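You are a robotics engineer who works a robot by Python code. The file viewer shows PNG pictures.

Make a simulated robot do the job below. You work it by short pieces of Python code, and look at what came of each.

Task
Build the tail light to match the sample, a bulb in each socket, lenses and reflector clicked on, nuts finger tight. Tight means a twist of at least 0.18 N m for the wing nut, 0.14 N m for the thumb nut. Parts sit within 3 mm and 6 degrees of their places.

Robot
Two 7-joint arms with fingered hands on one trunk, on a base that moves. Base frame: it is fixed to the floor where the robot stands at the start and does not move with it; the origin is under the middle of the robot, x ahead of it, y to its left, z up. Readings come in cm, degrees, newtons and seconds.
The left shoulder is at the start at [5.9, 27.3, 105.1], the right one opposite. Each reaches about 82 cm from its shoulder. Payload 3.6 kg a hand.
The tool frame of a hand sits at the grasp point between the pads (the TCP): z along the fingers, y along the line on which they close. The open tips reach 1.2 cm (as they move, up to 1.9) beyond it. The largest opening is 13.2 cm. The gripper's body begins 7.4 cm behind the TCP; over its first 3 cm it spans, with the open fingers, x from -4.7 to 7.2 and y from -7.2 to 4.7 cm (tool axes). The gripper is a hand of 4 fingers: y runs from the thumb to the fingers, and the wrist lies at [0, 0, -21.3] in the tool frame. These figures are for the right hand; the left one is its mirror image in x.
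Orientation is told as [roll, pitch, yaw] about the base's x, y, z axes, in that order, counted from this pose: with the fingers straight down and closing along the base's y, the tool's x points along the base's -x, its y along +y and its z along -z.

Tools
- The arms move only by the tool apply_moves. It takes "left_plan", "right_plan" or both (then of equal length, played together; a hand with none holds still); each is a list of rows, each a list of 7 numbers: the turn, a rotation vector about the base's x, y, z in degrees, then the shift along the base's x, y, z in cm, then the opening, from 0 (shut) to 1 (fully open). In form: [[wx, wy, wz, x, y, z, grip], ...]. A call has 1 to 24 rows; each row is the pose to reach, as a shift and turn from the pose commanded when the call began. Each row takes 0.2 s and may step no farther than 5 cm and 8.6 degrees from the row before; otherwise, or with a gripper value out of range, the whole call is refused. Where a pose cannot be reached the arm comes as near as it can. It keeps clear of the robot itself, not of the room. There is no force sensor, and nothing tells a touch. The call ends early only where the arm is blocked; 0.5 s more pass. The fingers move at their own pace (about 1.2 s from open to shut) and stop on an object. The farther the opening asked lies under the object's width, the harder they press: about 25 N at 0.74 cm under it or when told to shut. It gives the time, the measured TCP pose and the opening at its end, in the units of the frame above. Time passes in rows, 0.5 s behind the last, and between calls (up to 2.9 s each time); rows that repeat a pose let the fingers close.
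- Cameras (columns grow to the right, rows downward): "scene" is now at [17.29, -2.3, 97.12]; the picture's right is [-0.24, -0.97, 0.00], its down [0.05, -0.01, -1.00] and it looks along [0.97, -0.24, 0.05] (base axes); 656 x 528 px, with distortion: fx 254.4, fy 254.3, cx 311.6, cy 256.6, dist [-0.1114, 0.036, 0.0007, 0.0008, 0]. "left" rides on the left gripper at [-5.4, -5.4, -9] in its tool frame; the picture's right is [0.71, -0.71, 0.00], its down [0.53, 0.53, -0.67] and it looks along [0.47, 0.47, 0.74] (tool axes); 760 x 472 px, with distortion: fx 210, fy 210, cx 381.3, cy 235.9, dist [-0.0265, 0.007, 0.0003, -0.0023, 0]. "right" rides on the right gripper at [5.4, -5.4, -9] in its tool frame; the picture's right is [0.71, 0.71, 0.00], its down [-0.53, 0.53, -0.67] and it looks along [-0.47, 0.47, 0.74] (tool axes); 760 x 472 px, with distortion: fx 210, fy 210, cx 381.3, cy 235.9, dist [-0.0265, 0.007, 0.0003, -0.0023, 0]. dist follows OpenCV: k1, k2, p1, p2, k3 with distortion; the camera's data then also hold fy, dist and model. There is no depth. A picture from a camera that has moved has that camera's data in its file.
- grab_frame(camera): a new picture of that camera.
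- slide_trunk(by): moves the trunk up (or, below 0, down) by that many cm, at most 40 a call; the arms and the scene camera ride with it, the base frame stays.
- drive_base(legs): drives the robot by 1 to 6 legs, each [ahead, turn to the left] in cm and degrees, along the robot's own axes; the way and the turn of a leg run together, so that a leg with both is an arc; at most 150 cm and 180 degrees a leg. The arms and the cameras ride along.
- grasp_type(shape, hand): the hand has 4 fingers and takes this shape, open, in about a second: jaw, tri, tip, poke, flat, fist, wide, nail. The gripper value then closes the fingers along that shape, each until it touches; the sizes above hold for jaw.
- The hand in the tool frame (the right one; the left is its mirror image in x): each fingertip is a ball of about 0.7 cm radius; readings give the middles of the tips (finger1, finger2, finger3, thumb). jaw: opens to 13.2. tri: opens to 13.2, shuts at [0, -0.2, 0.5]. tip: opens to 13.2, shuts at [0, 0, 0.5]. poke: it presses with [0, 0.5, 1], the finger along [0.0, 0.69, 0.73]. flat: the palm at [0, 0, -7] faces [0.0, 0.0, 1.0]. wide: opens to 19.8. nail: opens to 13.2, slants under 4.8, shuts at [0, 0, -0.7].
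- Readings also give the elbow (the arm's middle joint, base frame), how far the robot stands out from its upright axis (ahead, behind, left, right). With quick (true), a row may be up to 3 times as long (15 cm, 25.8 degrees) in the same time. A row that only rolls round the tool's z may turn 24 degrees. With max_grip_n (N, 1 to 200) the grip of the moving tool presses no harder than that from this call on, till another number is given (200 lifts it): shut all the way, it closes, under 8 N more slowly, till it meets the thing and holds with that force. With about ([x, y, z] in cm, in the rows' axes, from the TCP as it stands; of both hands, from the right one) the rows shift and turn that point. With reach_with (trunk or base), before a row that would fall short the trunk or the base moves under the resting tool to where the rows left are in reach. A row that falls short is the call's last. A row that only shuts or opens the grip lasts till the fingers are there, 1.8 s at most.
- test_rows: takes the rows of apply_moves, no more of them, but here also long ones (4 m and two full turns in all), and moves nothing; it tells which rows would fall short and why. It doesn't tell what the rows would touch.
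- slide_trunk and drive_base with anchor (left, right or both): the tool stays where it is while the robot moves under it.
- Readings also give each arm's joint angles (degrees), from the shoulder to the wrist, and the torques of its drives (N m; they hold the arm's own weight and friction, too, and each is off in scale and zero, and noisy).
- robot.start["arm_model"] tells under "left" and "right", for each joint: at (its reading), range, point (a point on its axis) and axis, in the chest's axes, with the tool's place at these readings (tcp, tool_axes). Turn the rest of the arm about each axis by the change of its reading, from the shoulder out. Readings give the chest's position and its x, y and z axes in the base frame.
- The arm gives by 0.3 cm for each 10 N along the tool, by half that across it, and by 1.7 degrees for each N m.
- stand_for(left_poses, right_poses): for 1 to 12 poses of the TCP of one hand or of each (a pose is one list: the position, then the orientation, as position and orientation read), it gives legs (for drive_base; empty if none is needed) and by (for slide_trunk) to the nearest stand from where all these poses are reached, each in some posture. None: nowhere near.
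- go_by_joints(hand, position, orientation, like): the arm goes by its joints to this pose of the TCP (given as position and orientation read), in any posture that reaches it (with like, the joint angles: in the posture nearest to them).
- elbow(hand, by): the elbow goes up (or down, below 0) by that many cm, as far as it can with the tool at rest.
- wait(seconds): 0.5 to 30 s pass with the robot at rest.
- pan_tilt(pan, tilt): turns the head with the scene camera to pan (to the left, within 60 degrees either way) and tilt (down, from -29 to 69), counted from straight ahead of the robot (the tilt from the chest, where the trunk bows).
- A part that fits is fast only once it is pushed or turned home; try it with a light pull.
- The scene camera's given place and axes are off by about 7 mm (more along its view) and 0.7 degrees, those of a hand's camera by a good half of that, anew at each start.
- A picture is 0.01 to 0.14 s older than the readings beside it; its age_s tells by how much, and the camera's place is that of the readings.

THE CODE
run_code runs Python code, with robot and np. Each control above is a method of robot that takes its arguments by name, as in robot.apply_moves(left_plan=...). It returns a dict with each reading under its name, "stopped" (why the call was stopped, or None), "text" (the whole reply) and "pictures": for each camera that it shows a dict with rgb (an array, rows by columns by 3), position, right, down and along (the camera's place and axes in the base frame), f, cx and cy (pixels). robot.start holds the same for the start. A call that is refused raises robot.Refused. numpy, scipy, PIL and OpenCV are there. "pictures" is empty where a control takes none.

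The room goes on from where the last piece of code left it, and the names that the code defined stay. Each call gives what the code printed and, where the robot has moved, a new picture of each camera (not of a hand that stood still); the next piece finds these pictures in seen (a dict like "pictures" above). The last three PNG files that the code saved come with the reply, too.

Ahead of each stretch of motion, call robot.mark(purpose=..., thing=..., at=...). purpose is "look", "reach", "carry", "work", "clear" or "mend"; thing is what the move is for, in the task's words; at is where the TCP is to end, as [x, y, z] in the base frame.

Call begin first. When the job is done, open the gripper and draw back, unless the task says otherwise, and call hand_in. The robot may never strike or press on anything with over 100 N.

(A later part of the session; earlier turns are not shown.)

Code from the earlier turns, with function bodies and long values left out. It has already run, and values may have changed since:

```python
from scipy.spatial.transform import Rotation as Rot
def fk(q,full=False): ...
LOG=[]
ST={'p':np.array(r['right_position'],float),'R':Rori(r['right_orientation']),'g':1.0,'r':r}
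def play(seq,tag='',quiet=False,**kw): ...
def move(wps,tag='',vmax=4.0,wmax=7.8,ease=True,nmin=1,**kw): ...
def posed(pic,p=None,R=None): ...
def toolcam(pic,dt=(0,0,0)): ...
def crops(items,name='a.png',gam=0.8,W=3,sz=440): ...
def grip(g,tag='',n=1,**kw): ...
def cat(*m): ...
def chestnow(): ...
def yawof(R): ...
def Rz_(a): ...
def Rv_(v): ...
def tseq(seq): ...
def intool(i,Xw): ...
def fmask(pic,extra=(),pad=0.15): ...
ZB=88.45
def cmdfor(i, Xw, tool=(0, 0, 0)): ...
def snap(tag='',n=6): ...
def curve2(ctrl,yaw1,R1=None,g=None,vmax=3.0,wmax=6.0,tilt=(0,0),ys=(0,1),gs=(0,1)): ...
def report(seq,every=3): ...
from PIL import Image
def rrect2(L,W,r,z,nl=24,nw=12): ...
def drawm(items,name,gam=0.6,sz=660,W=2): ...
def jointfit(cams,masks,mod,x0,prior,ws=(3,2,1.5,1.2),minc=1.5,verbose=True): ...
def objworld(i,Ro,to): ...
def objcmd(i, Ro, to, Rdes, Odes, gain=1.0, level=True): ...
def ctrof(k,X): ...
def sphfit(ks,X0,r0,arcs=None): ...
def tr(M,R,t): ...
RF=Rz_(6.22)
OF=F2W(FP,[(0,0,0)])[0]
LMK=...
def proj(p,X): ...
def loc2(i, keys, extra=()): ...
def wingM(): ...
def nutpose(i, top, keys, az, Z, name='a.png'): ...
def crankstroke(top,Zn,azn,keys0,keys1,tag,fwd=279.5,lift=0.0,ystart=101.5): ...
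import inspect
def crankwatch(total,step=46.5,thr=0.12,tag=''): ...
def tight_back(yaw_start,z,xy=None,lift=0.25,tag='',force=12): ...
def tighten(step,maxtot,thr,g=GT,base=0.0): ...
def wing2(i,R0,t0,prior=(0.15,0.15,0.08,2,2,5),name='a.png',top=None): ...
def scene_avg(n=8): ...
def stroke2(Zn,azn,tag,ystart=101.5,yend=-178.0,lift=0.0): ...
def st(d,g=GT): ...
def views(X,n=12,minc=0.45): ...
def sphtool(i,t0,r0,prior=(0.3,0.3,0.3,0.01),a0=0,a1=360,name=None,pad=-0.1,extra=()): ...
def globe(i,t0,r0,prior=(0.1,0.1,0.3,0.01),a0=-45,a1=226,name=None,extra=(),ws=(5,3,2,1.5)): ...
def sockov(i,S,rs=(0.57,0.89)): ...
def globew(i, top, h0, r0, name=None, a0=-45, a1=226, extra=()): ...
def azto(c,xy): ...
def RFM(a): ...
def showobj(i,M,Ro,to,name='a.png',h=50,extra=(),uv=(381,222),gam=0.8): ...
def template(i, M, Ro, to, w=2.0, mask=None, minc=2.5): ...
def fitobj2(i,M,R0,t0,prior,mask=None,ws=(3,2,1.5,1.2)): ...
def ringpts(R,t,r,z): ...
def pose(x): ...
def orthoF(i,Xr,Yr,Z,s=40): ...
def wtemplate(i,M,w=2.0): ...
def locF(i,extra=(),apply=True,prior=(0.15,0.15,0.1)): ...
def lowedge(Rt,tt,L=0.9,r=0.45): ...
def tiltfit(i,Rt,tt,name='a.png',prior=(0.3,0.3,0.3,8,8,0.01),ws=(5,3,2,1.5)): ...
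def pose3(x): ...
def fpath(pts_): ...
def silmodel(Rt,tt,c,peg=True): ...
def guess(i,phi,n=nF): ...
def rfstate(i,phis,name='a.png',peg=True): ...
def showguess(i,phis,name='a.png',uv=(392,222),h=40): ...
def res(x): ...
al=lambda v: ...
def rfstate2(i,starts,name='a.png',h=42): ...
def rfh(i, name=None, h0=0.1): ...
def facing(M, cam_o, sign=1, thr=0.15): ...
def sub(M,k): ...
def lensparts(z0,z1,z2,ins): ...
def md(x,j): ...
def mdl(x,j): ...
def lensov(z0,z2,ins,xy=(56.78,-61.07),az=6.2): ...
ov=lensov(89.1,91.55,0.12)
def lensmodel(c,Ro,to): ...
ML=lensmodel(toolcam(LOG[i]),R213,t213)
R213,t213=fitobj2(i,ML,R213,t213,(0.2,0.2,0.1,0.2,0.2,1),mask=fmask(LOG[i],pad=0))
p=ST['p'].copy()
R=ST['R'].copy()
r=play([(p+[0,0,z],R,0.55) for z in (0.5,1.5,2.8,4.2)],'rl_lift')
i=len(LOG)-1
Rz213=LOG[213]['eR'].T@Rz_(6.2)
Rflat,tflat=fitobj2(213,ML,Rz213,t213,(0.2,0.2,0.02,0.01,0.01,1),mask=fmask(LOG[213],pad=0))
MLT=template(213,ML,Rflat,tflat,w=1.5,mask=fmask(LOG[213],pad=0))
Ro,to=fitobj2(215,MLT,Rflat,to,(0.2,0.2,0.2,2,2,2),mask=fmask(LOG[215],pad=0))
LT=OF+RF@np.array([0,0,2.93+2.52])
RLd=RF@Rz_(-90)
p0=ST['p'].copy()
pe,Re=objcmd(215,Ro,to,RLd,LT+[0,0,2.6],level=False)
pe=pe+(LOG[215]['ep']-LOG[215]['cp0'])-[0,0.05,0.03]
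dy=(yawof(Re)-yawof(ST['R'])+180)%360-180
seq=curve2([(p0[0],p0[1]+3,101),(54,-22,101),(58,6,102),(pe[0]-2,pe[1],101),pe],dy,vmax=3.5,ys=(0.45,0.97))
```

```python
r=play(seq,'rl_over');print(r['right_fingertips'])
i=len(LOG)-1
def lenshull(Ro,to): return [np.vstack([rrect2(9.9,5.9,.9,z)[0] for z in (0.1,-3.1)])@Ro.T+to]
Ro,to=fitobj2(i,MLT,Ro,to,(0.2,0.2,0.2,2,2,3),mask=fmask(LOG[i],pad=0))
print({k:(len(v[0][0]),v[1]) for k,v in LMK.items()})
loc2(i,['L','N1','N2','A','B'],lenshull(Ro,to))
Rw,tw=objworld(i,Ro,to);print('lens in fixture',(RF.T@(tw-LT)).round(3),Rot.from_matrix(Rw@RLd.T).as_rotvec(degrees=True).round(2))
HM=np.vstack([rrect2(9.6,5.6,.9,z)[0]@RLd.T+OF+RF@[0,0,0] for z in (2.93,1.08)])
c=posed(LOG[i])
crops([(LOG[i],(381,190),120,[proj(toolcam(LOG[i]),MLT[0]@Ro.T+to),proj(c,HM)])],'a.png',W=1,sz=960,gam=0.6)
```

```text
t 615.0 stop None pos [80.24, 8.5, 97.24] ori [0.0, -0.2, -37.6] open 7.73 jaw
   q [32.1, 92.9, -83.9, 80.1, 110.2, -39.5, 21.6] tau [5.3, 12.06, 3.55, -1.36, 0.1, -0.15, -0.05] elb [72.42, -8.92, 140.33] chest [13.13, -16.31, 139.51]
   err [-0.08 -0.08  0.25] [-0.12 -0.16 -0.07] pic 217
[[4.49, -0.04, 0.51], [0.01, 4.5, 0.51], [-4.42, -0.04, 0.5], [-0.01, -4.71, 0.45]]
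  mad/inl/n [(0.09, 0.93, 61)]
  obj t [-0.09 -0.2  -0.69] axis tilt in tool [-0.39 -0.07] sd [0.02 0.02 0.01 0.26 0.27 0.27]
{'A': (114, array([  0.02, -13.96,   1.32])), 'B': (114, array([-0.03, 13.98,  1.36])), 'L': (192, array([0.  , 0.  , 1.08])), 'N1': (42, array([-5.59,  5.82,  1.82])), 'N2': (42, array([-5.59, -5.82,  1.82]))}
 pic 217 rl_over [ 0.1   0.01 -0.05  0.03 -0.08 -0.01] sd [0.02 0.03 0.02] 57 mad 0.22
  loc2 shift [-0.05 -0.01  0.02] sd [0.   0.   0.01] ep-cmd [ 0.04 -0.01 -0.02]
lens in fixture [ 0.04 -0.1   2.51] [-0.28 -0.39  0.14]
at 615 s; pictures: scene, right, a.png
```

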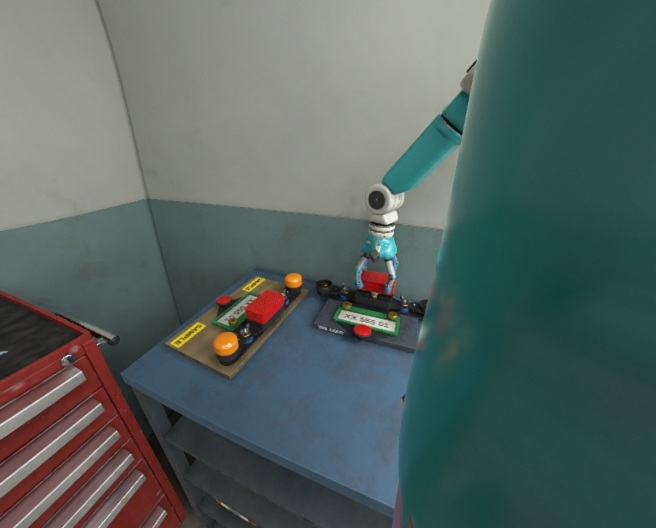

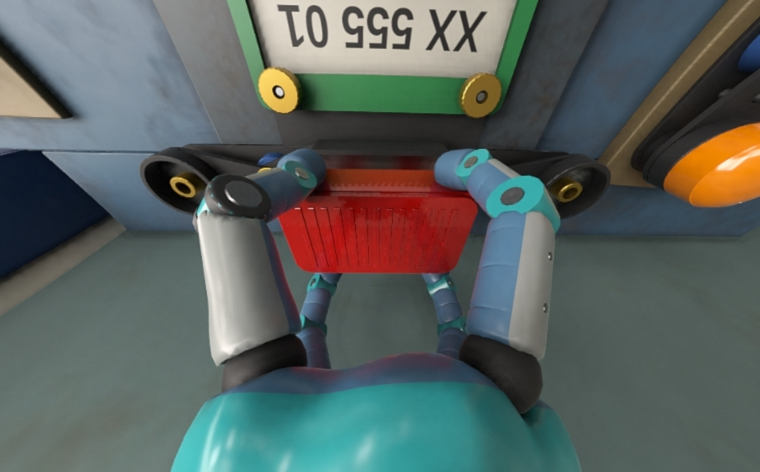

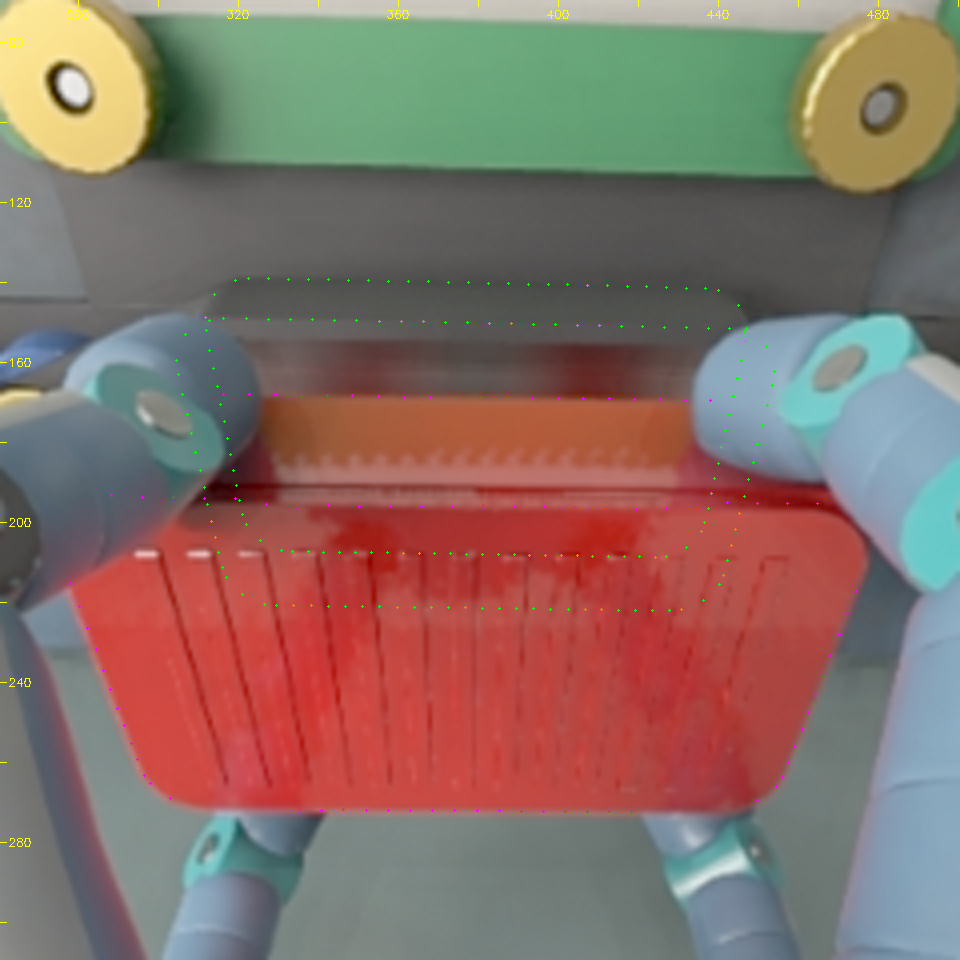

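```python
def rlstate(i,name='a.png'):
    global Ro,to
    Ro,to=fitobj2(i,MLT,Ro,to,(0.2,0.2,0.2,2,2,3),mask=fmask(LOG[i],pad=0))
    loc2(i,['L','N1','N2','A','B'],lenshull(Ro,to))
    Rw,tw=objworld(i,Ro,to)
    print('lens top',(RF.T@(tw-LT)).round(3),'lip',(RF.T@(tw+Rw@[0,0,-3.0]-LT)+[0,0,3]).round(3),'rot',(RF.T@Rot.from_matrix(Rw@RLd.T).as_rotvec(degrees=True)).round(2))
    if name: crops([(LOG[i],(381,200),110,[proj(toolcam(LOG[i]),MLT[0]@Ro.T+to),proj(posed(LOG[i]),HM[:len(HM)//2])])],name,W=1,sz=900,gam=0.6)
def lipcmd(i,dz,gain):
    Rw,tw=objworld(i,Ro,to);lip=tw+Rw@[0,0,-3.0];d=LT+[0,0,dz-3.0]-lip
    yaw=Rot.from_matrix(Rw@RLd.T).as_rotvec(degrees=True)[2]
    print('  d',d.round(3),'yaw',round(-yaw,2))
    return ST['p']+d*[gain,gain,1],Rz_(-yaw*gain)@ST['R']
p,R=lipcmd(i,0.78,0.8)
r=move([(p,R,None)],'rl_near',vmax=0.7)
i=len(LOG)-1;rlstate(i)
```

```text
d [-0.07  0.12 -1.74] yaw -0.14
t 616.3 stop None pos [80.24, 8.52, 95.48] ori [0.1, -0.1, -37.4] open 7.73 jaw
   q [31.0, 90.2, -83.9, 77.5, 110.3, -38.4, 21.0] tau [5.31, 13.08, 3.14, -0.98, -0.03, -0.06, 0.01] elb [72.48, -8.45, 138.88] chest [13.14, -16.29, 139.51]
   err [-0.02 -0.16  0.22] [ 0.02 -0.14  0.24] pic 218
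  mad/inl/n [(0.13, 0.92, 63)]
  obj t [-0.09 -0.19 -0.71] axis tilt in tool [-0.12 -0.58] sd [0.02 0.02 0.01 0.26 0.27 0.28]
 pic 218 rl_near [ 0.1  -0.01 -0.02 -0.03 -0.03 -0.01] sd [0.02 0.02 0.02] 51 mad 0.18
  loc2 shift [-0.07 -0.01 -0.01] sd [0. 0. 0.] ep-cmd [ 0.07 -0.05 -0.04]
lens top [ 0.03 -0.03  0.78] lip [ 0.02 -0.06  0.78] rot [-0.49  0.24  0.03]
at 616 s; pictures: scene, right, a.png
```

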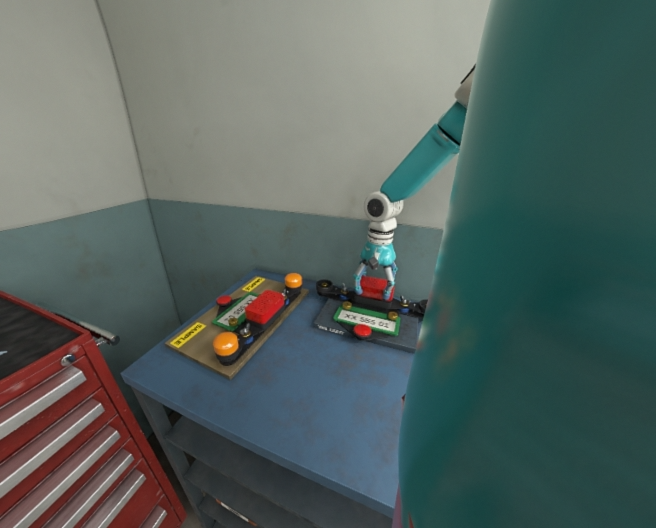

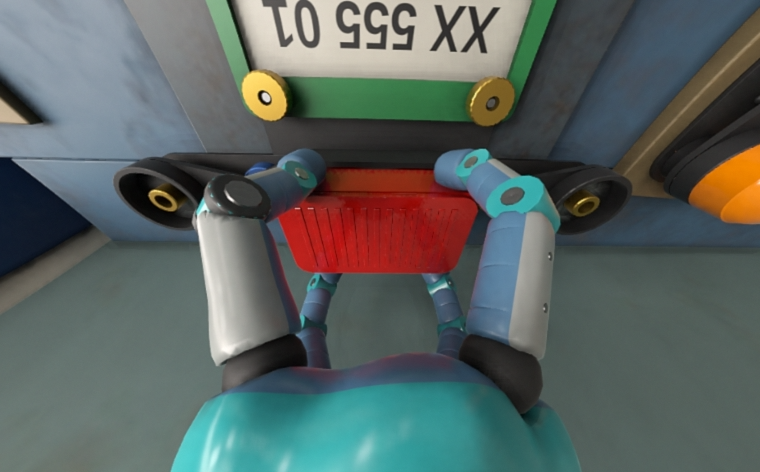

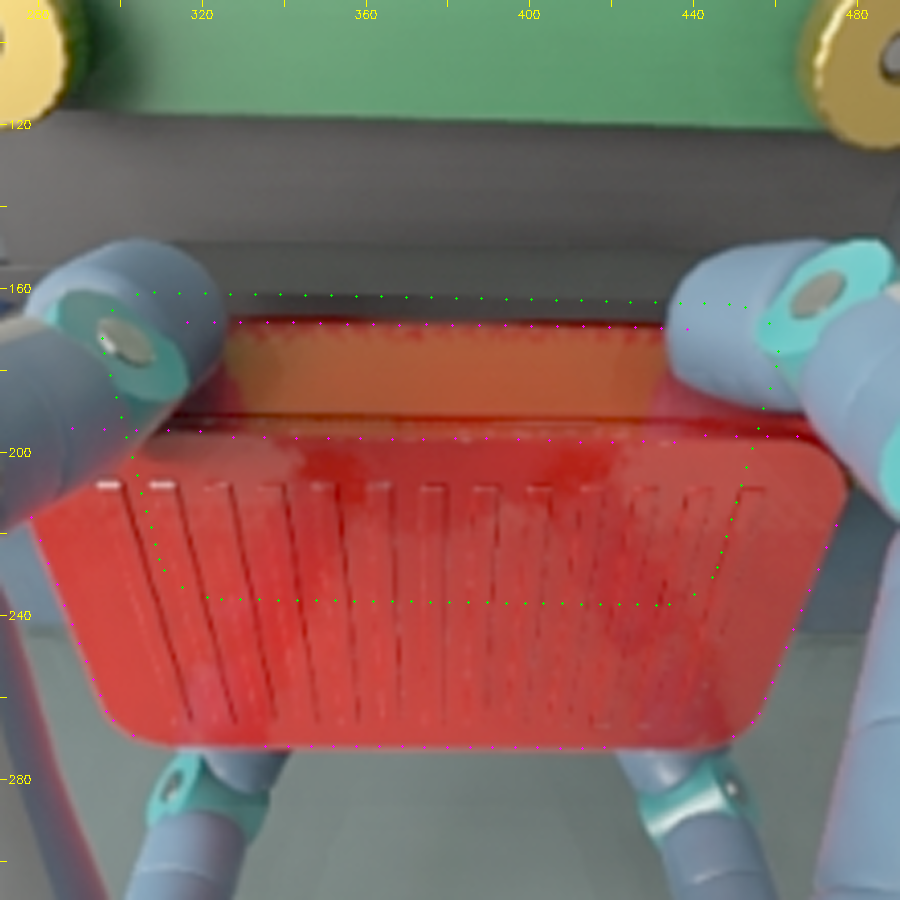

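```python
p,R=lipcmd(i,0.1,0.7)
z0=ST['p'][2]
r=play([(np.r_[p[:2],z0+(p[2]-z0)*f],R,0.55) for f in (0.2,0.45,0.72,1.0)],'rl_in');print(r['right_fingertips'])
i=len(LOG)-1;rlstate(i)
```

```text
d [-0.03  0.06 -0.68] yaw -0.03
t 617.6 stop None pos [80.25, 8.63, 94.78] ori [0.1, -0.1, -37.4] open 7.42 jaw
   q [30.6, 89.2, -83.8, 76.4, 110.4, -38.1, 20.7] tau [5.73, 13.09, 2.69, -0.9, -0.01, -0.05, 0.01] elb [71.97, -8.42, 138.38] chest [13.13, -16.29, 139.51]
   err [ 0.01 -0.08  0.2 ] [ 0.02 -0.14  0.26] pic 219
[[4.29, 0.0, 0.53], [0.0, 4.35, 0.5], [-4.24, 0.02, 0.59], [0.03, -4.51, 0.59]]
  mad/inl/n [(0.09, 0.96, 55)]
  obj t [-0.12 -0.24 -0.65] axis tilt in tool [ 0.03 -0.55] sd [0.01 0.02 0.01 0.25 0.27 0.24]
 pic 219 rl_in [ 0.07 -0.04 -0.01 -0.04 -0.02  0.03] sd [0.02 0.02 0.02] 53 mad 0.10
  loc2 shift [-0.08 -0.01  0.  ] sd [0. 0. 0.] ep-cmd [ 0.03 -0.06  0.  ]
lens top [-0.03 -0.07  0.09] lip [-0.05 -0.09  0.09] rot [-0.37  0.33 -0.11]
at 618 s; pictures: scene, right, a.png
```

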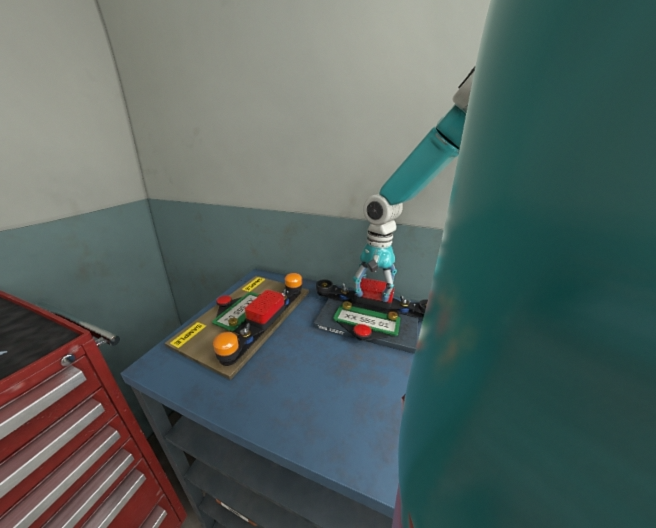

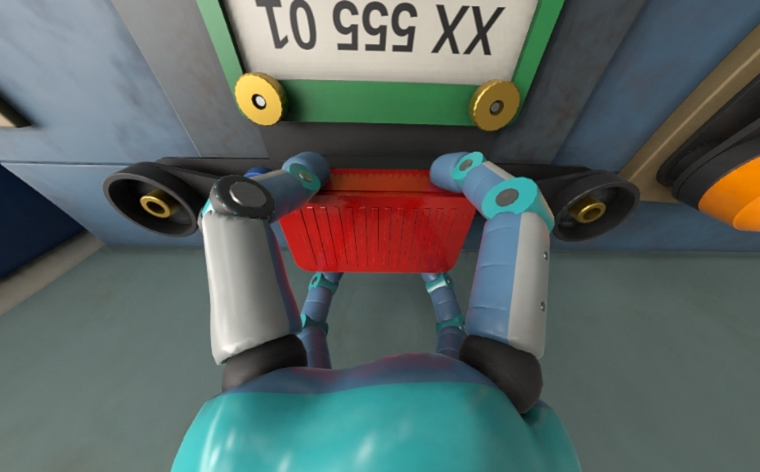

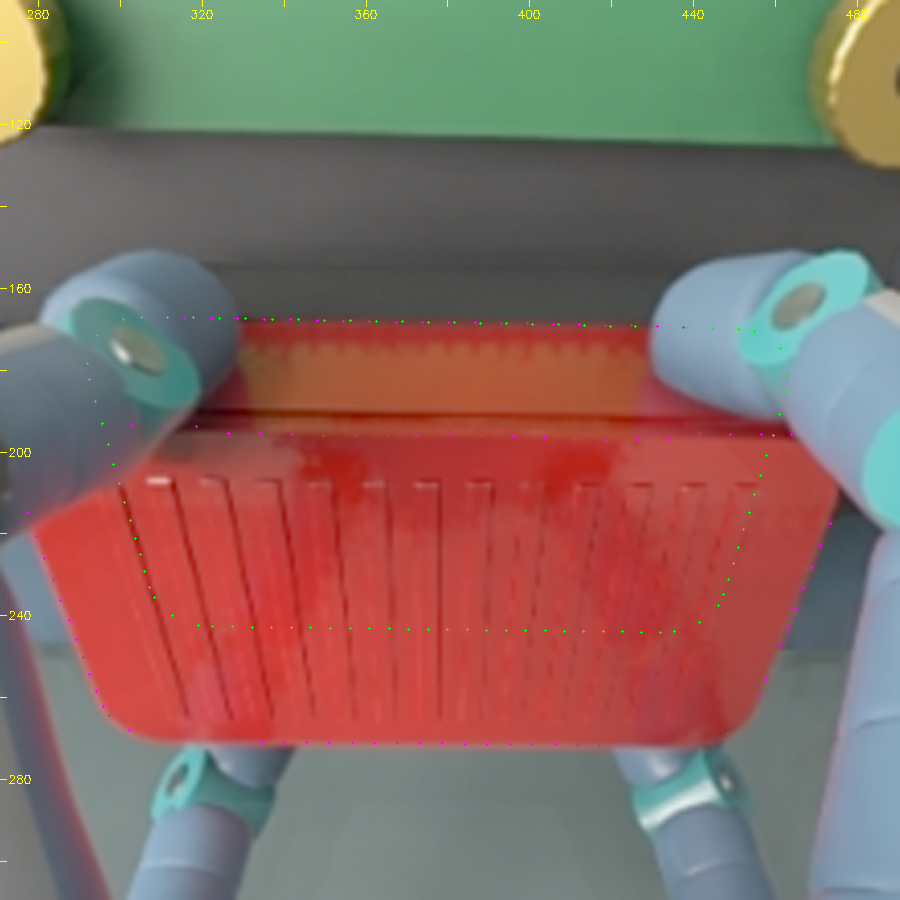

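```python
robot.mark(purpose='work',thing='red lens',at=[80.25,8.6,94.4])
p=ST['p'].copy();PRL=p.copy()
r=play([(p+[0,0.02,-z],R,0.55) for z in (0.25,0.5,0.75)],'rl_press');print(r['right_fingertips'])
i=len(LOG)-1;rlstate(i)
```

```text
t 619.3 stop None pos [80.15, 8.58, 94.39] ori [0.2, -0.1, -37.7] open 7.39 jaw
   q [30.3, 88.6, -83.7, 75.8, 110.4, -37.9, 20.6] tau [3.67, 10.43, 2.35, -0.48, 0.11, 0.18, -0.04] elb [72.64, -8.57, 137.83] chest [13.06, -16.51, 139.44]
   err [-0.09 -0.15  0.56] [ 0.1  -0.2  -0.04] pic 220
[[4.29, 0.0, 0.53], [0.0, 4.35, 0.5], [-4.24, 0.02, 0.59], [0.03, -4.51, 0.59]]
  mad/inl/n [(0.15, 0.91, 54)]
  obj t [-0.09 -0.26 -0.69] axis tilt in tool [-2.88  1.72] sd [0.03 0.03 0.01 0.39 0.37 0.34]
 pic 220 rl_press [ 0.17  0.03  0.05  0.01 -0.04  0.07] sd [0.02 0.02 0.02] 51 mad 0.12
  loc2 shift [-0.08  0.    0.  ] sd [0. 0. 0.] ep-cmd [ 0.06 -0.01  0.47]
lens top [-0.03  0.01 -0.16] lip [ 0.14 -0.03 -0.16] rot [-0.65 -3.4  -0.32]
at 620 s; pictures: scene, a.png
```

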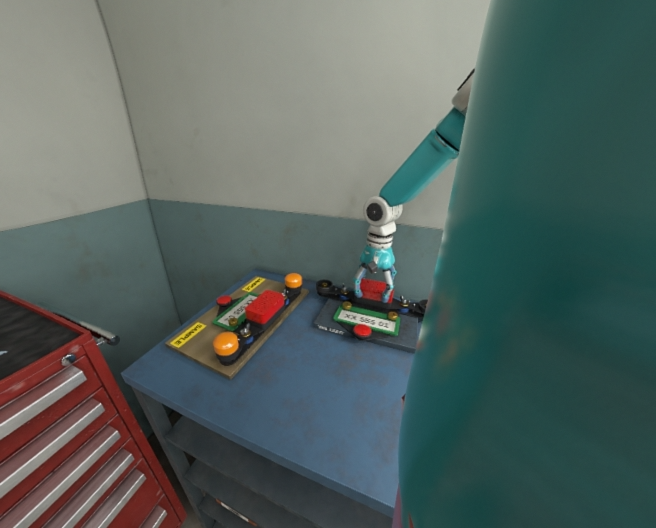

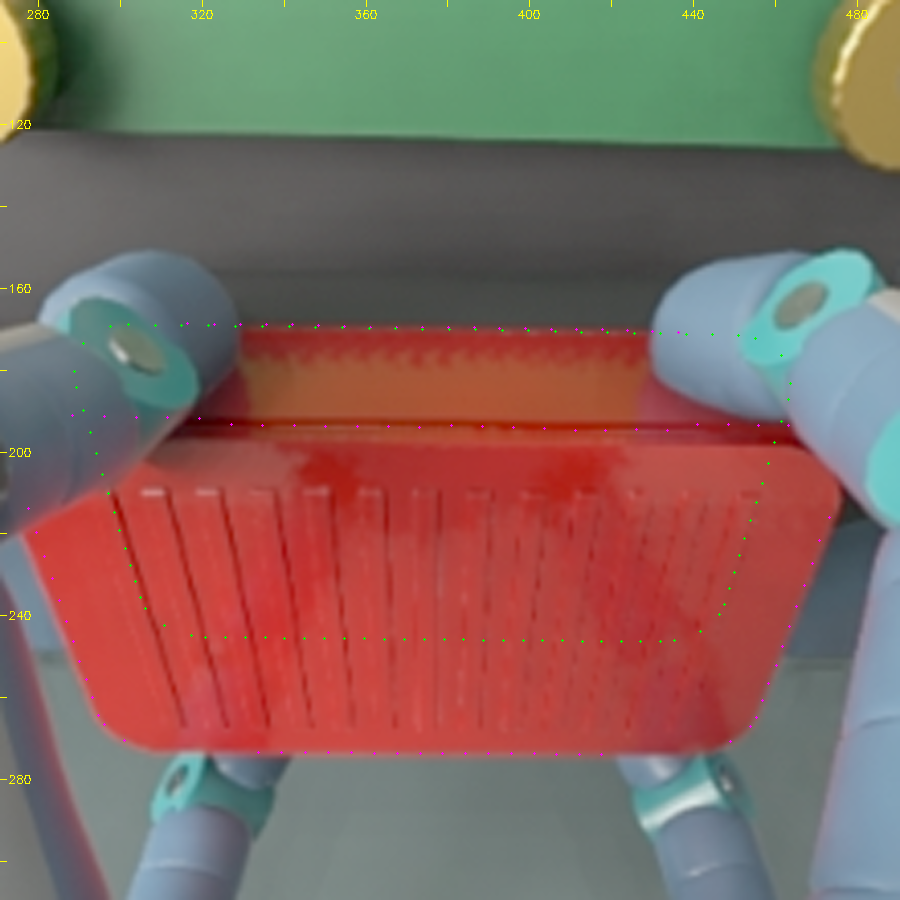

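```python
kk=~((MLT[0][:,2]>-0.5)&(MLT[0][:,1]<-2.0))
ML2=sub(MLT,kk)
def rlh(i,name=None):
    c=posed(LOG[i]);m=fmask(LOG[i],pad=0)
    def md(x,j): return tr(ML2,Rv_(RF@x[3:6])@RLd,LT+RF@x[:3])
    x,sd=jointfit([c],[m],md,[0,-0.03,0,0,0,0],[0.04,0.1,0.2,1,0.3,1],ws=(3,2,1.5,1.2))
    print(i,LOG[i]['tag'],'lens',x.round(3),'sd',sd.round(3),'ep-cmd',(LOG[i]['ep']-LOG[i]['cp0']).round(2));return x
for k in (219,220): rlh(k)
def zforce(r0,r1):
    # vertical force from the change of the joint torques
    q=np.array(r1['right_joint angles']);c_,Rc=chestnow();J=[]
    for j in range(7):
        d=np.zeros(7);d[j]=0.5;J.append(Rc@(fk(q+d)[0]-fk(q-d)[0])/100/np.radians(1))
    J=np.array(J);dt=np.array(r1['right_joint torques'])-np.array(r0['right_joint torques'])
    w=np.array([1/.35,1/.5,1/.2,1/.2,1/.06,1/.06,1/.04])
    F=np.linalg.lstsq(J*w[:,None],dt*w,rcond=None)[0];return F.round(1)
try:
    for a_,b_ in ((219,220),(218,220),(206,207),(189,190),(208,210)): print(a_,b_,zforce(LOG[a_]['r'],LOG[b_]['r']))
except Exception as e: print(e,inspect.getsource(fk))
```

```text
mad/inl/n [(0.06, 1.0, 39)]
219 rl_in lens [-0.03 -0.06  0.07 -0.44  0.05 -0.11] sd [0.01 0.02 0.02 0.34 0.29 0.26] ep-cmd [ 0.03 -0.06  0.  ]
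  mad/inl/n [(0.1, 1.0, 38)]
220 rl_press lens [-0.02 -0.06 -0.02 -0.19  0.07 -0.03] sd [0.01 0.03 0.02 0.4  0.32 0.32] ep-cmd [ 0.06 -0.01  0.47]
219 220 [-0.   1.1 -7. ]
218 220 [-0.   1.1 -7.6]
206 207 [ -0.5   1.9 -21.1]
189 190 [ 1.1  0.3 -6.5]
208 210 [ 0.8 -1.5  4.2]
at 620 s; pictures: none, as the robot has not moved
```

```python
r=play([(PRL+[0,0.02,z],R,0.55) for z in (-0.4,-0.15,0.0)],'rl_pull');print(r['right_fingertips'])
i=len(LOG)-1
loc2(i,['L','N1','N2','A','B'],lenshull(Ro,to));rlh(i);print(zforce(LOG[219]['r'],r))
```

```text
t 620.7 stop None pos [80.26, 8.65, 94.73] ori [0.0, -0.1, -37.5] open 7.38 jaw
   q [30.5, 89.0, -83.7, 76.5, 110.0, -38.0, 21.1] tau [6.84, 13.23, 3.82, -0.61, 0.26, -0.3, 0.01] elb [72.16, -8.39, 138.16] chest [13.27, -16.14, 139.46]
   err [ 0.02 -0.08  0.15] [-0.06 -0.08  0.16] pic 221
[[4.29, 0.0, 0.53], [0.0, 4.35, 0.5], [-4.2, -0.05, 0.61], [0.03, -4.51, 0.59]]
 pic 221 rl_pull [ 0.11 -0.03 -0.09 -0.07 -0.06  0.04] sd [0.02 0.02 0.02] 53 mad 0.12
  loc2 shift [-0.08 -0.01 -0.  ] sd [0. 0. 0.] ep-cmd [ 0.04 -0.03 -0.14]
  mad/inl/n [(0.08, 1.0, 40)]
221 rl_pull lens [-0.01 -0.05 -0.03 -0.2   0.11  0.01] sd [0.01 0.02 0.02 0.31 0.34 0.28] ep-cmd [ 0.04 -0.03 -0.14]
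[-2.2 -0.4  5.5]
at 621 s; pictures: scene
```

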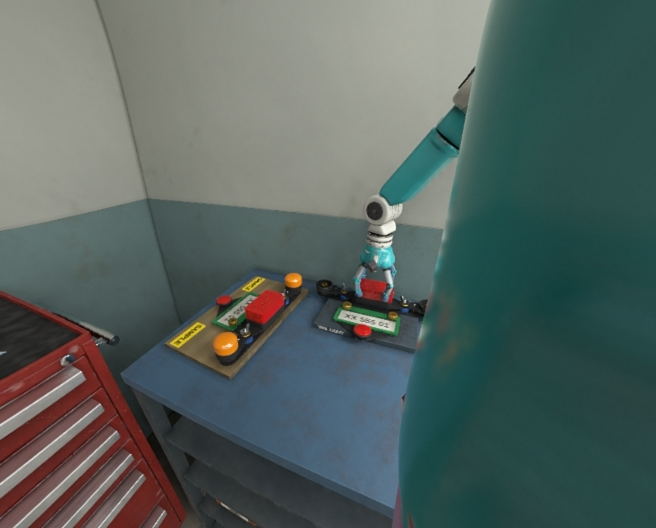

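```python
S1=sphfit([176,177,179,14,15,212],[56.1,-51.0,90.2],0.86);print(S1)
import shutil;shutil.copy('a.png','b.png')
S2=sphfit([195,196,198,70,4,13],[56.7,-56.8,90.2],0.86);print(S2)
SKA=OF+RF@(LMK['A'][1]+[0,0,1.42]);SKB=OF+RF@(LMK['B'][1]+[0,0,1.42]);print(SKA,SKB)
```

```text
mad/inl/n [(0.66, 0.44, 25), (0.13, 1.0, 25), (0.91, 0.32, 25), (0.84, 0.35, 23), (0.49, 0.64, 25), (0.19, 1.0, 25)]
[ 56.02 -50.96  90.23   0.84]
  mad/inl/n [(0.93, 0.28, 25), (0.17, 0.8, 25), (1.09, 0.25, 16), (0.07, 1.0, 25), (0.13, 1.0, 6), (0.13, 1.0, 22)]
[ 56.73 -56.8   90.16   0.84]
[81.78 -5.42 92.43] [78.7  22.35 92.47]
at 621 s; pictures: b.png, a.png
```

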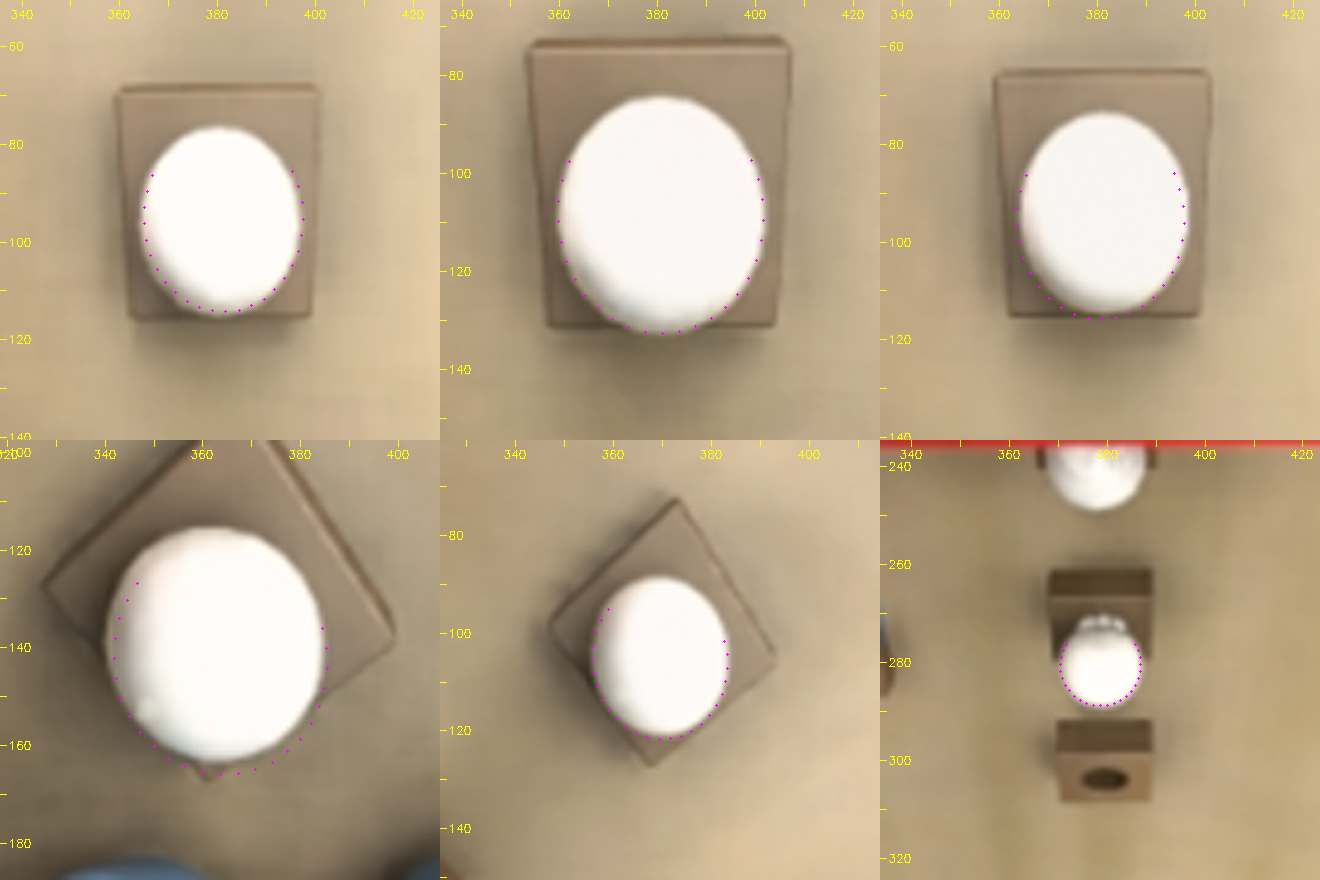

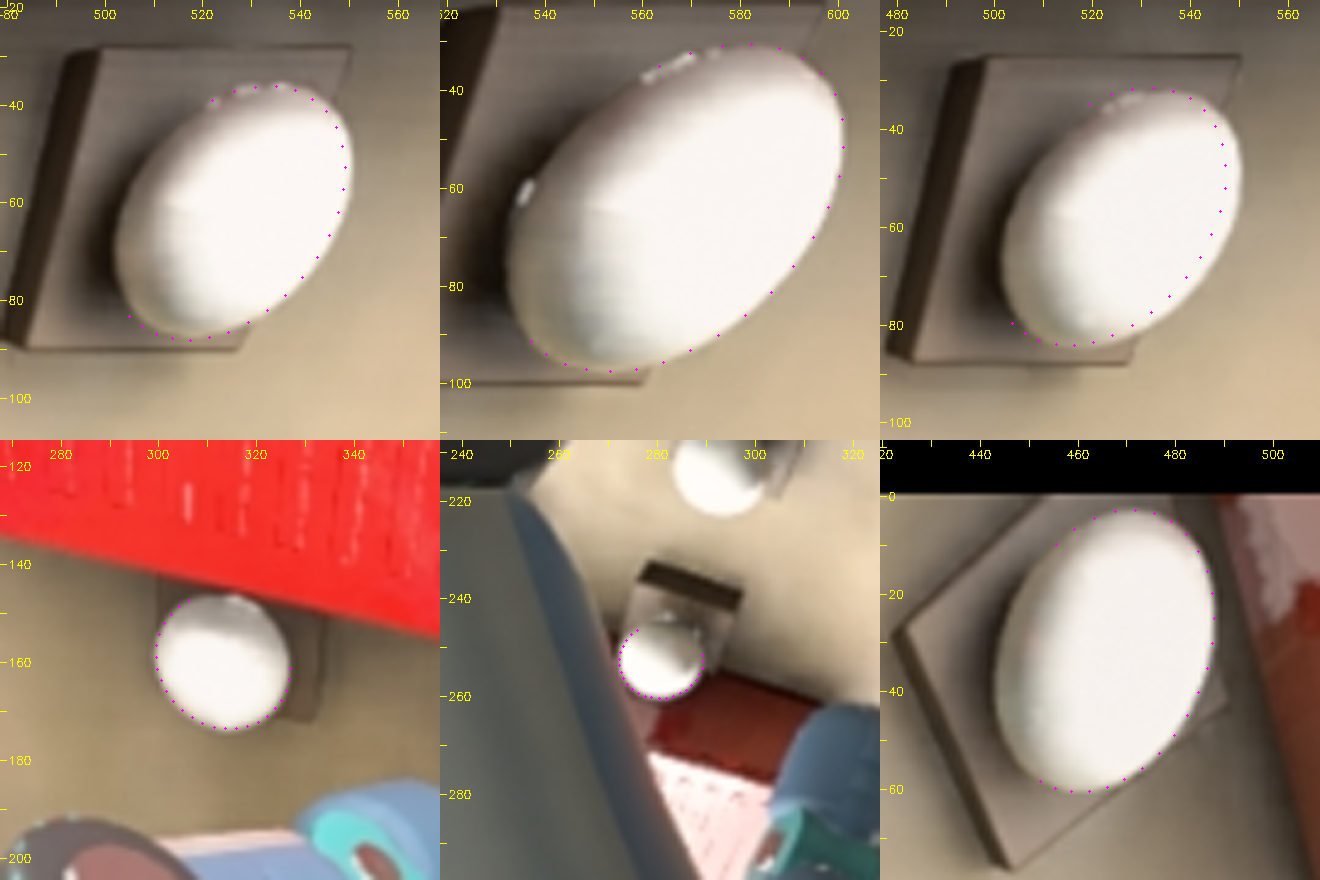

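```python
S1=np.array([56.02,-50.96,90.2]);S2=np.array([56.73,-56.8,90.18])
p0=ST['p'].copy();R0=ST['R'].copy();g0=ST['g']
pre=[(p0-[0,0,0.15],R0,0.64),(p0-[0,0,0.05],R0,0.72),(p0+[0,0,1.2],R0,0.73),(p0+[0,0,2.8],R0,0.72)]
ST['p'],ST['R'],ST['g']=pre[-1]
dy=51.2-yawof(R0)
seq=curve2([(p0[0]-3,p0[1],101),(55,4,101),(54,-38,100),(S1[0],S1[1],98),(S1[0],S1[1],93.2)],dy,g=0.24,vmax=3.9,wmax=8.3,ys=(0,0.6),gs=(0,0.7))
ST['p'],ST['R'],ST['g']=p0,R0,g0
report(pre+seq,4)
assert tseq(pre+seq)
robot.mark(purpose='clear',thing='red lens',at=[float(v) for v in pre[-1][0].round(1)])
r=play(pre,'rl_rel',quiet=True)
robot.mark(purpose='reach',thing='first small bulb',at=[56.0,-51.0,90.6])
r=play(seq,'s1_hover')
i=len(LOG)-1
k=i-1;loc2(k,['L','N1','N2','A','B']);rlh(k)
c=posed(LOG[i])
def globeworld(i,X0,r0,prior=(0.2,0.2,0.03,0.02),name='a.png'):
    t=globe(i,intool(i,X0),r0,prior=prior,a0=-50,a1=231,name=None)
    X=LOG[i]['ep']+LOG[i]['eR']@t;print('  globe world',X.round(3));return X
X1=globeworld(i,S1,0.84)
crops([(LOG[i],(381,205),45,[]),(LOG[k],(381,190),110,[])],'a.png',W=2,sz=660)
```

```text
rows 25 test True maxstep [ 5.  6.  4.  9. 18.  5.  8.] wall [36.2 48.2] ikerr 0.01
[[  30.   88.  -84.   76.  110.  -38.   21.    0.   72.   -8.  138.]
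 [  32.   94.  -83.   82.  109.  -40.   20.    0.   72.   -9.  141.]
 [  31.  105.  -86.  113.   82.  -33.   20.    0.   72.  -13.  146.]
 [  17.  111.  -95.  136.   27.  -27.   44.    0.   72.  -15.  148.]
 [  -2.  104. -109.  139.  -35.  -39.   66.    0.   72.  -17.  145.]
 [ -22.   87. -116.  122.  -62.  -56.   78.    0.   72.  -23.  137.]
 [ -32.   68. -116.   93.  -69.  -60.   93.    0.   68.  -29.  130.]]
t 628.8 stop None pos [55.77, -51.26, 93.39] ori [-0.1, -0.1, 51.1] open 3.25 jaw
   q [-30.3, 67.5, -119.4, 93.2, -68.5, -62.4, 94.2] tau [-7.97, 9.64, -4.73, 1.81, 0.13, 0.04, -0.07] elb [67.49, -29.12, 128.83] chest [13.21, -16.44, 139.36]
   err [-0.25 -0.3   0.19] [ 0.02 -0.14 -0.1 ] pic 223
 pic 222 rl_rel [ 0.07  0.01 -0.04 -0.01 -0.06  0.1 ] sd [0.03 0.03 0.02] 39 mad 0.25
  loc2 shift [-0.06 -0.    0.06] sd [0.   0.   0.01] ep-cmd [-0.08 -0.06  0.04]
  mad/inl/n [(0.07, 0.92, 62)]
222 rl_rel lens [-0.01 -0.06  0.    0.12  0.07  0.26] sd [0.01 0.01 0.01 0.35 0.28 0.19] ep-cmd [-0.08 -0.06  0.04]
  mad/inl/n [(0.06, 1.0, 36)]
  globe in tool [-0.33 -0.03  2.96  0.85] sd [0.02 0.01 0.03 0.01]
  globe world [ 56.15 -50.87  90.2 ]
at 629 s; pictures: scene, right, a.png
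```

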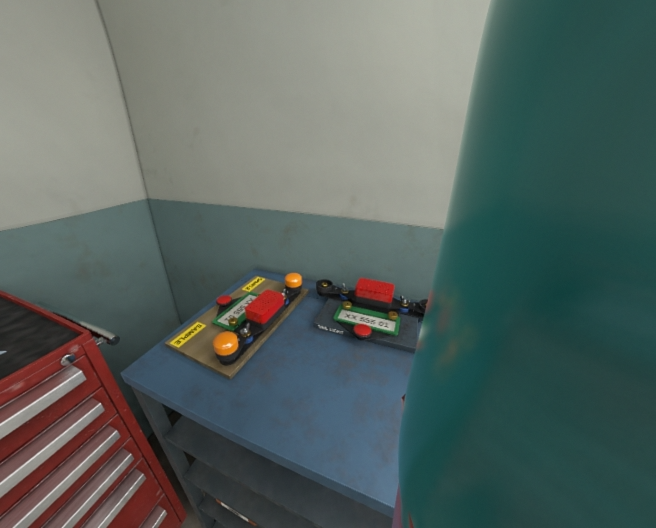

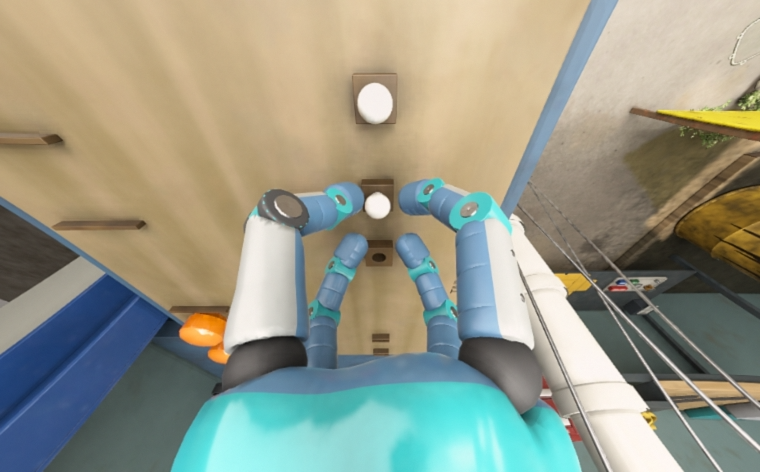

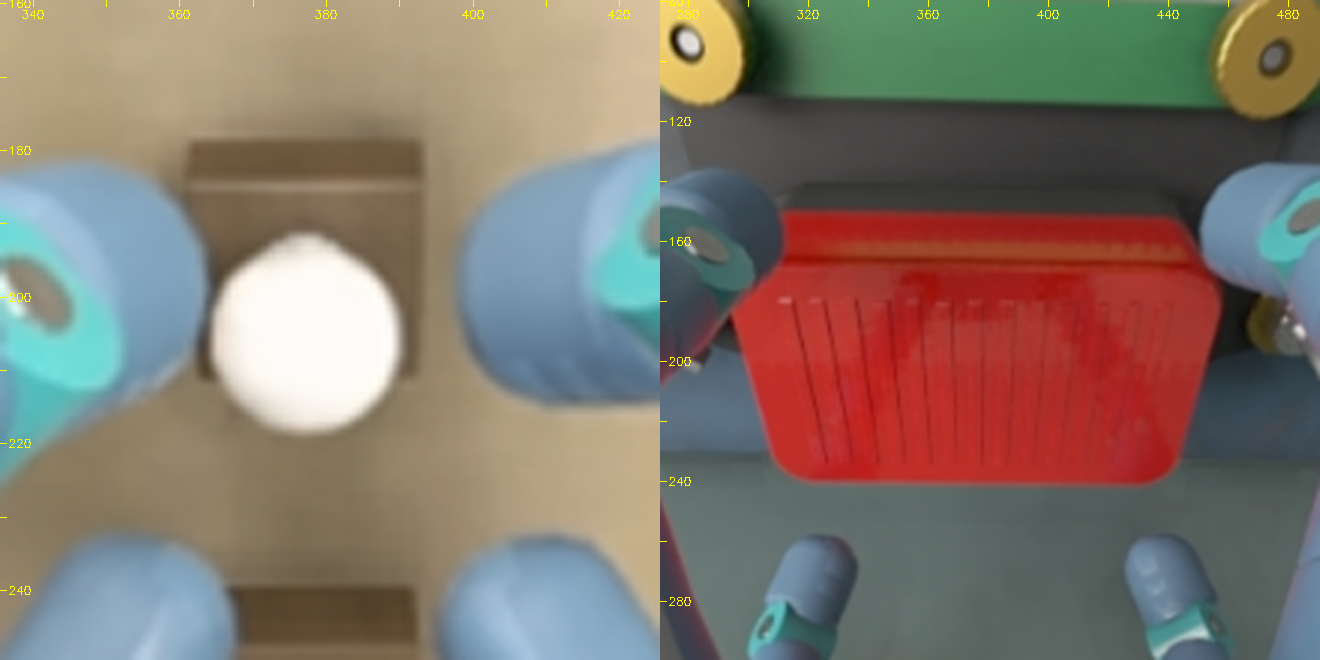

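```python
p=cmdfor(i,X1,(0,0,0.42));print(p-ST['p'],LOG[i]['ep']-LOG[i]['cp0'])
p[:2]=ST['p'][:2]+0.7*(p[:2]-ST['p'][:2]);p[2]=90.58
r=move([(p,None,0.175)],'s1_low',vmax=1.0);print(r['right_fingertips'])
i=len(LOG)-1
tb=globe(i,intool(i,X1),0.84,prior=(0.2,0.2,0.05,0.01),a0=-50,a1=231,name='a.png')
```

```text
[ 0.23  0.24 -2.54] [-0.1  -0.15 -0.04]
t 630.1 stop None pos [55.92, -50.77, 90.84] ori [-0.2, -0.1, 51.1] open 2.62 jaw
   q [-29.3, 65.3, -118.0, 89.6, -67.3, -59.7, 95.4] tau [-8.24, 9.61, -4.59, 1.83, 0.05, -0.04, -0.09] elb [67.02, -29.26, 128.01] chest [13.22, -16.44, 139.36]
   err [-0.26  0.02  0.26] [-0.05 -0.22 -0.1 ] pic 224
[[1.57, 0.03, 0.33], [0.02, 1.5, 0.26], [-1.36, -0.06, 0.32], [-0.05, -1.81, 0.45]]
  mad/inl/n [(0.16, 0.91, 35)]
  globe in tool [ 0.06 -0.06  0.42  0.83] sd [0.03 0.03 0.05 0.01]
at 630 s; pictures: scene, right, a.png
```

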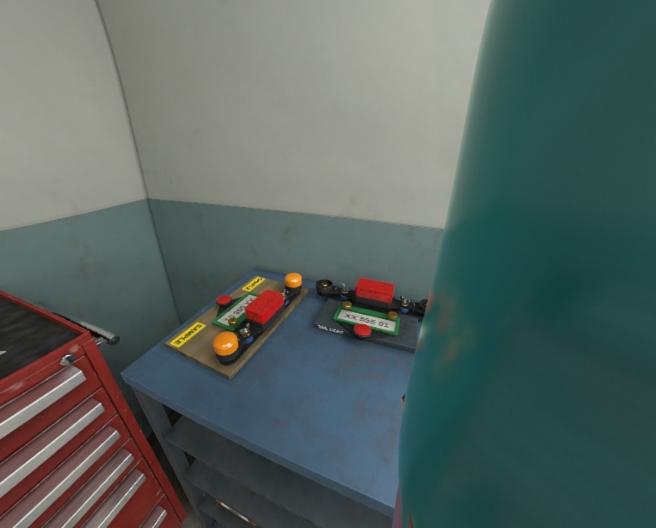

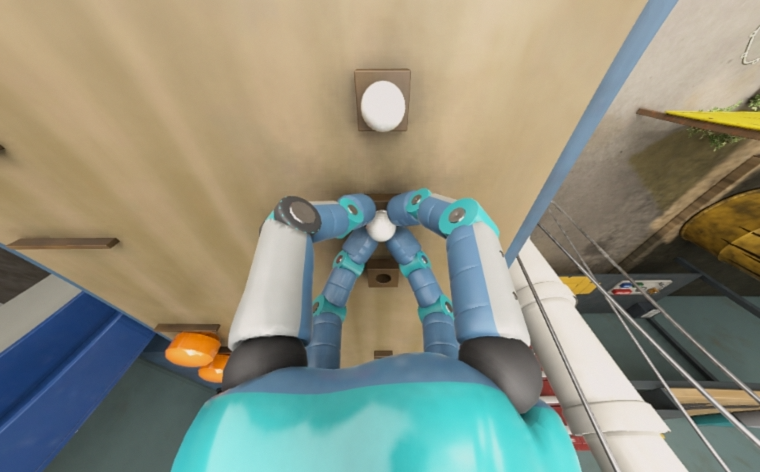

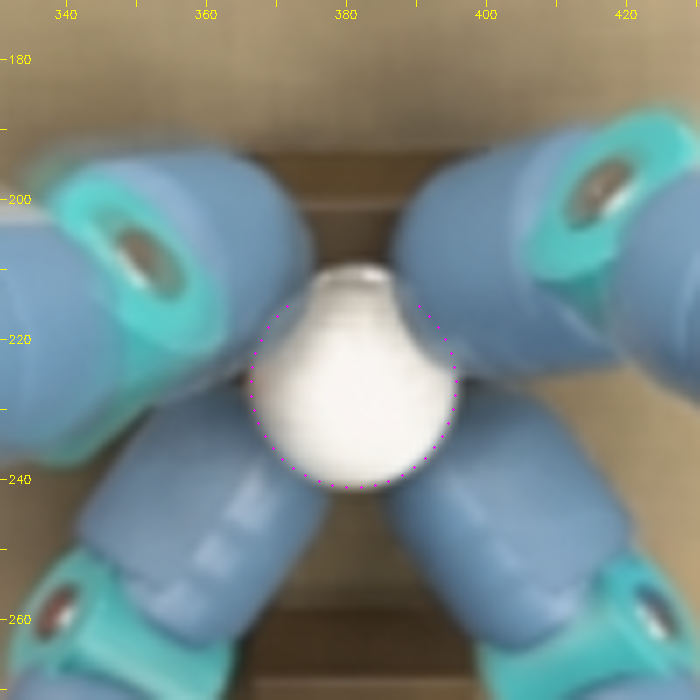

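```python
import inspect
r=snap('sb1 rest')
print(len(LOG))
x=globe(len(LOG)-1,(0.06,-0.06,0.42),0.84,name='a.png')
```

```text
226
  mad/inl/n [(0.12, 0.81, 32)]
  globe in tool [ 0.04 -0.04  0.42  0.81] sd [0.07 0.07 0.12 0.01]
at 630 s; pictures: a.png
```

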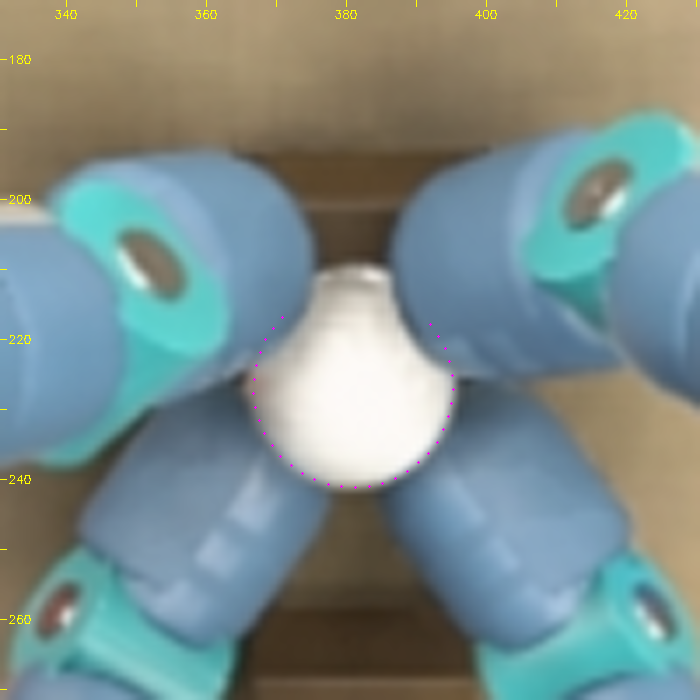

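```python
r=robot.grab_frame(camera='right')
print(r['text'][:1200])
Image.fromarray(LOG[225]['rgb']).resize((1520,944),Image.BICUBIC).save('a.png')
for i in range(218,226):
    L=LOG[i]; print(i,L.get('tag'),L['cp0'].round(2), L.get('tips'))
print(LOG[224].keys())
```

```text
taken
218 rl_near [80.26  8.68 95.26] None
219 rl_in [80.24  8.71 94.58] None
220 rl_press [80.24  8.73 93.83] None
221 rl_pull [80.24  8.73 94.58] None
222 rl_rel [80.24  8.73 97.38] None
223 s1_hover [ 56.02 -50.96  93.2 ] None
224 s1_low [ 56.18 -50.79  90.58] None
225 sb1 rest [ 56.18 -50.79  90.58] None
dict_keys(['position', 'right', 'down', 'along', 'f', 'cx', 'cy', 'fy', 'dist', 'model', 'age_s', 'rgb', 'tp', 'tR', 'tag', 'r', 'cp', 'cR', 'cp0', 'cR0', 'ep', 'eR'])
at 630 s; pictures: a.png
```

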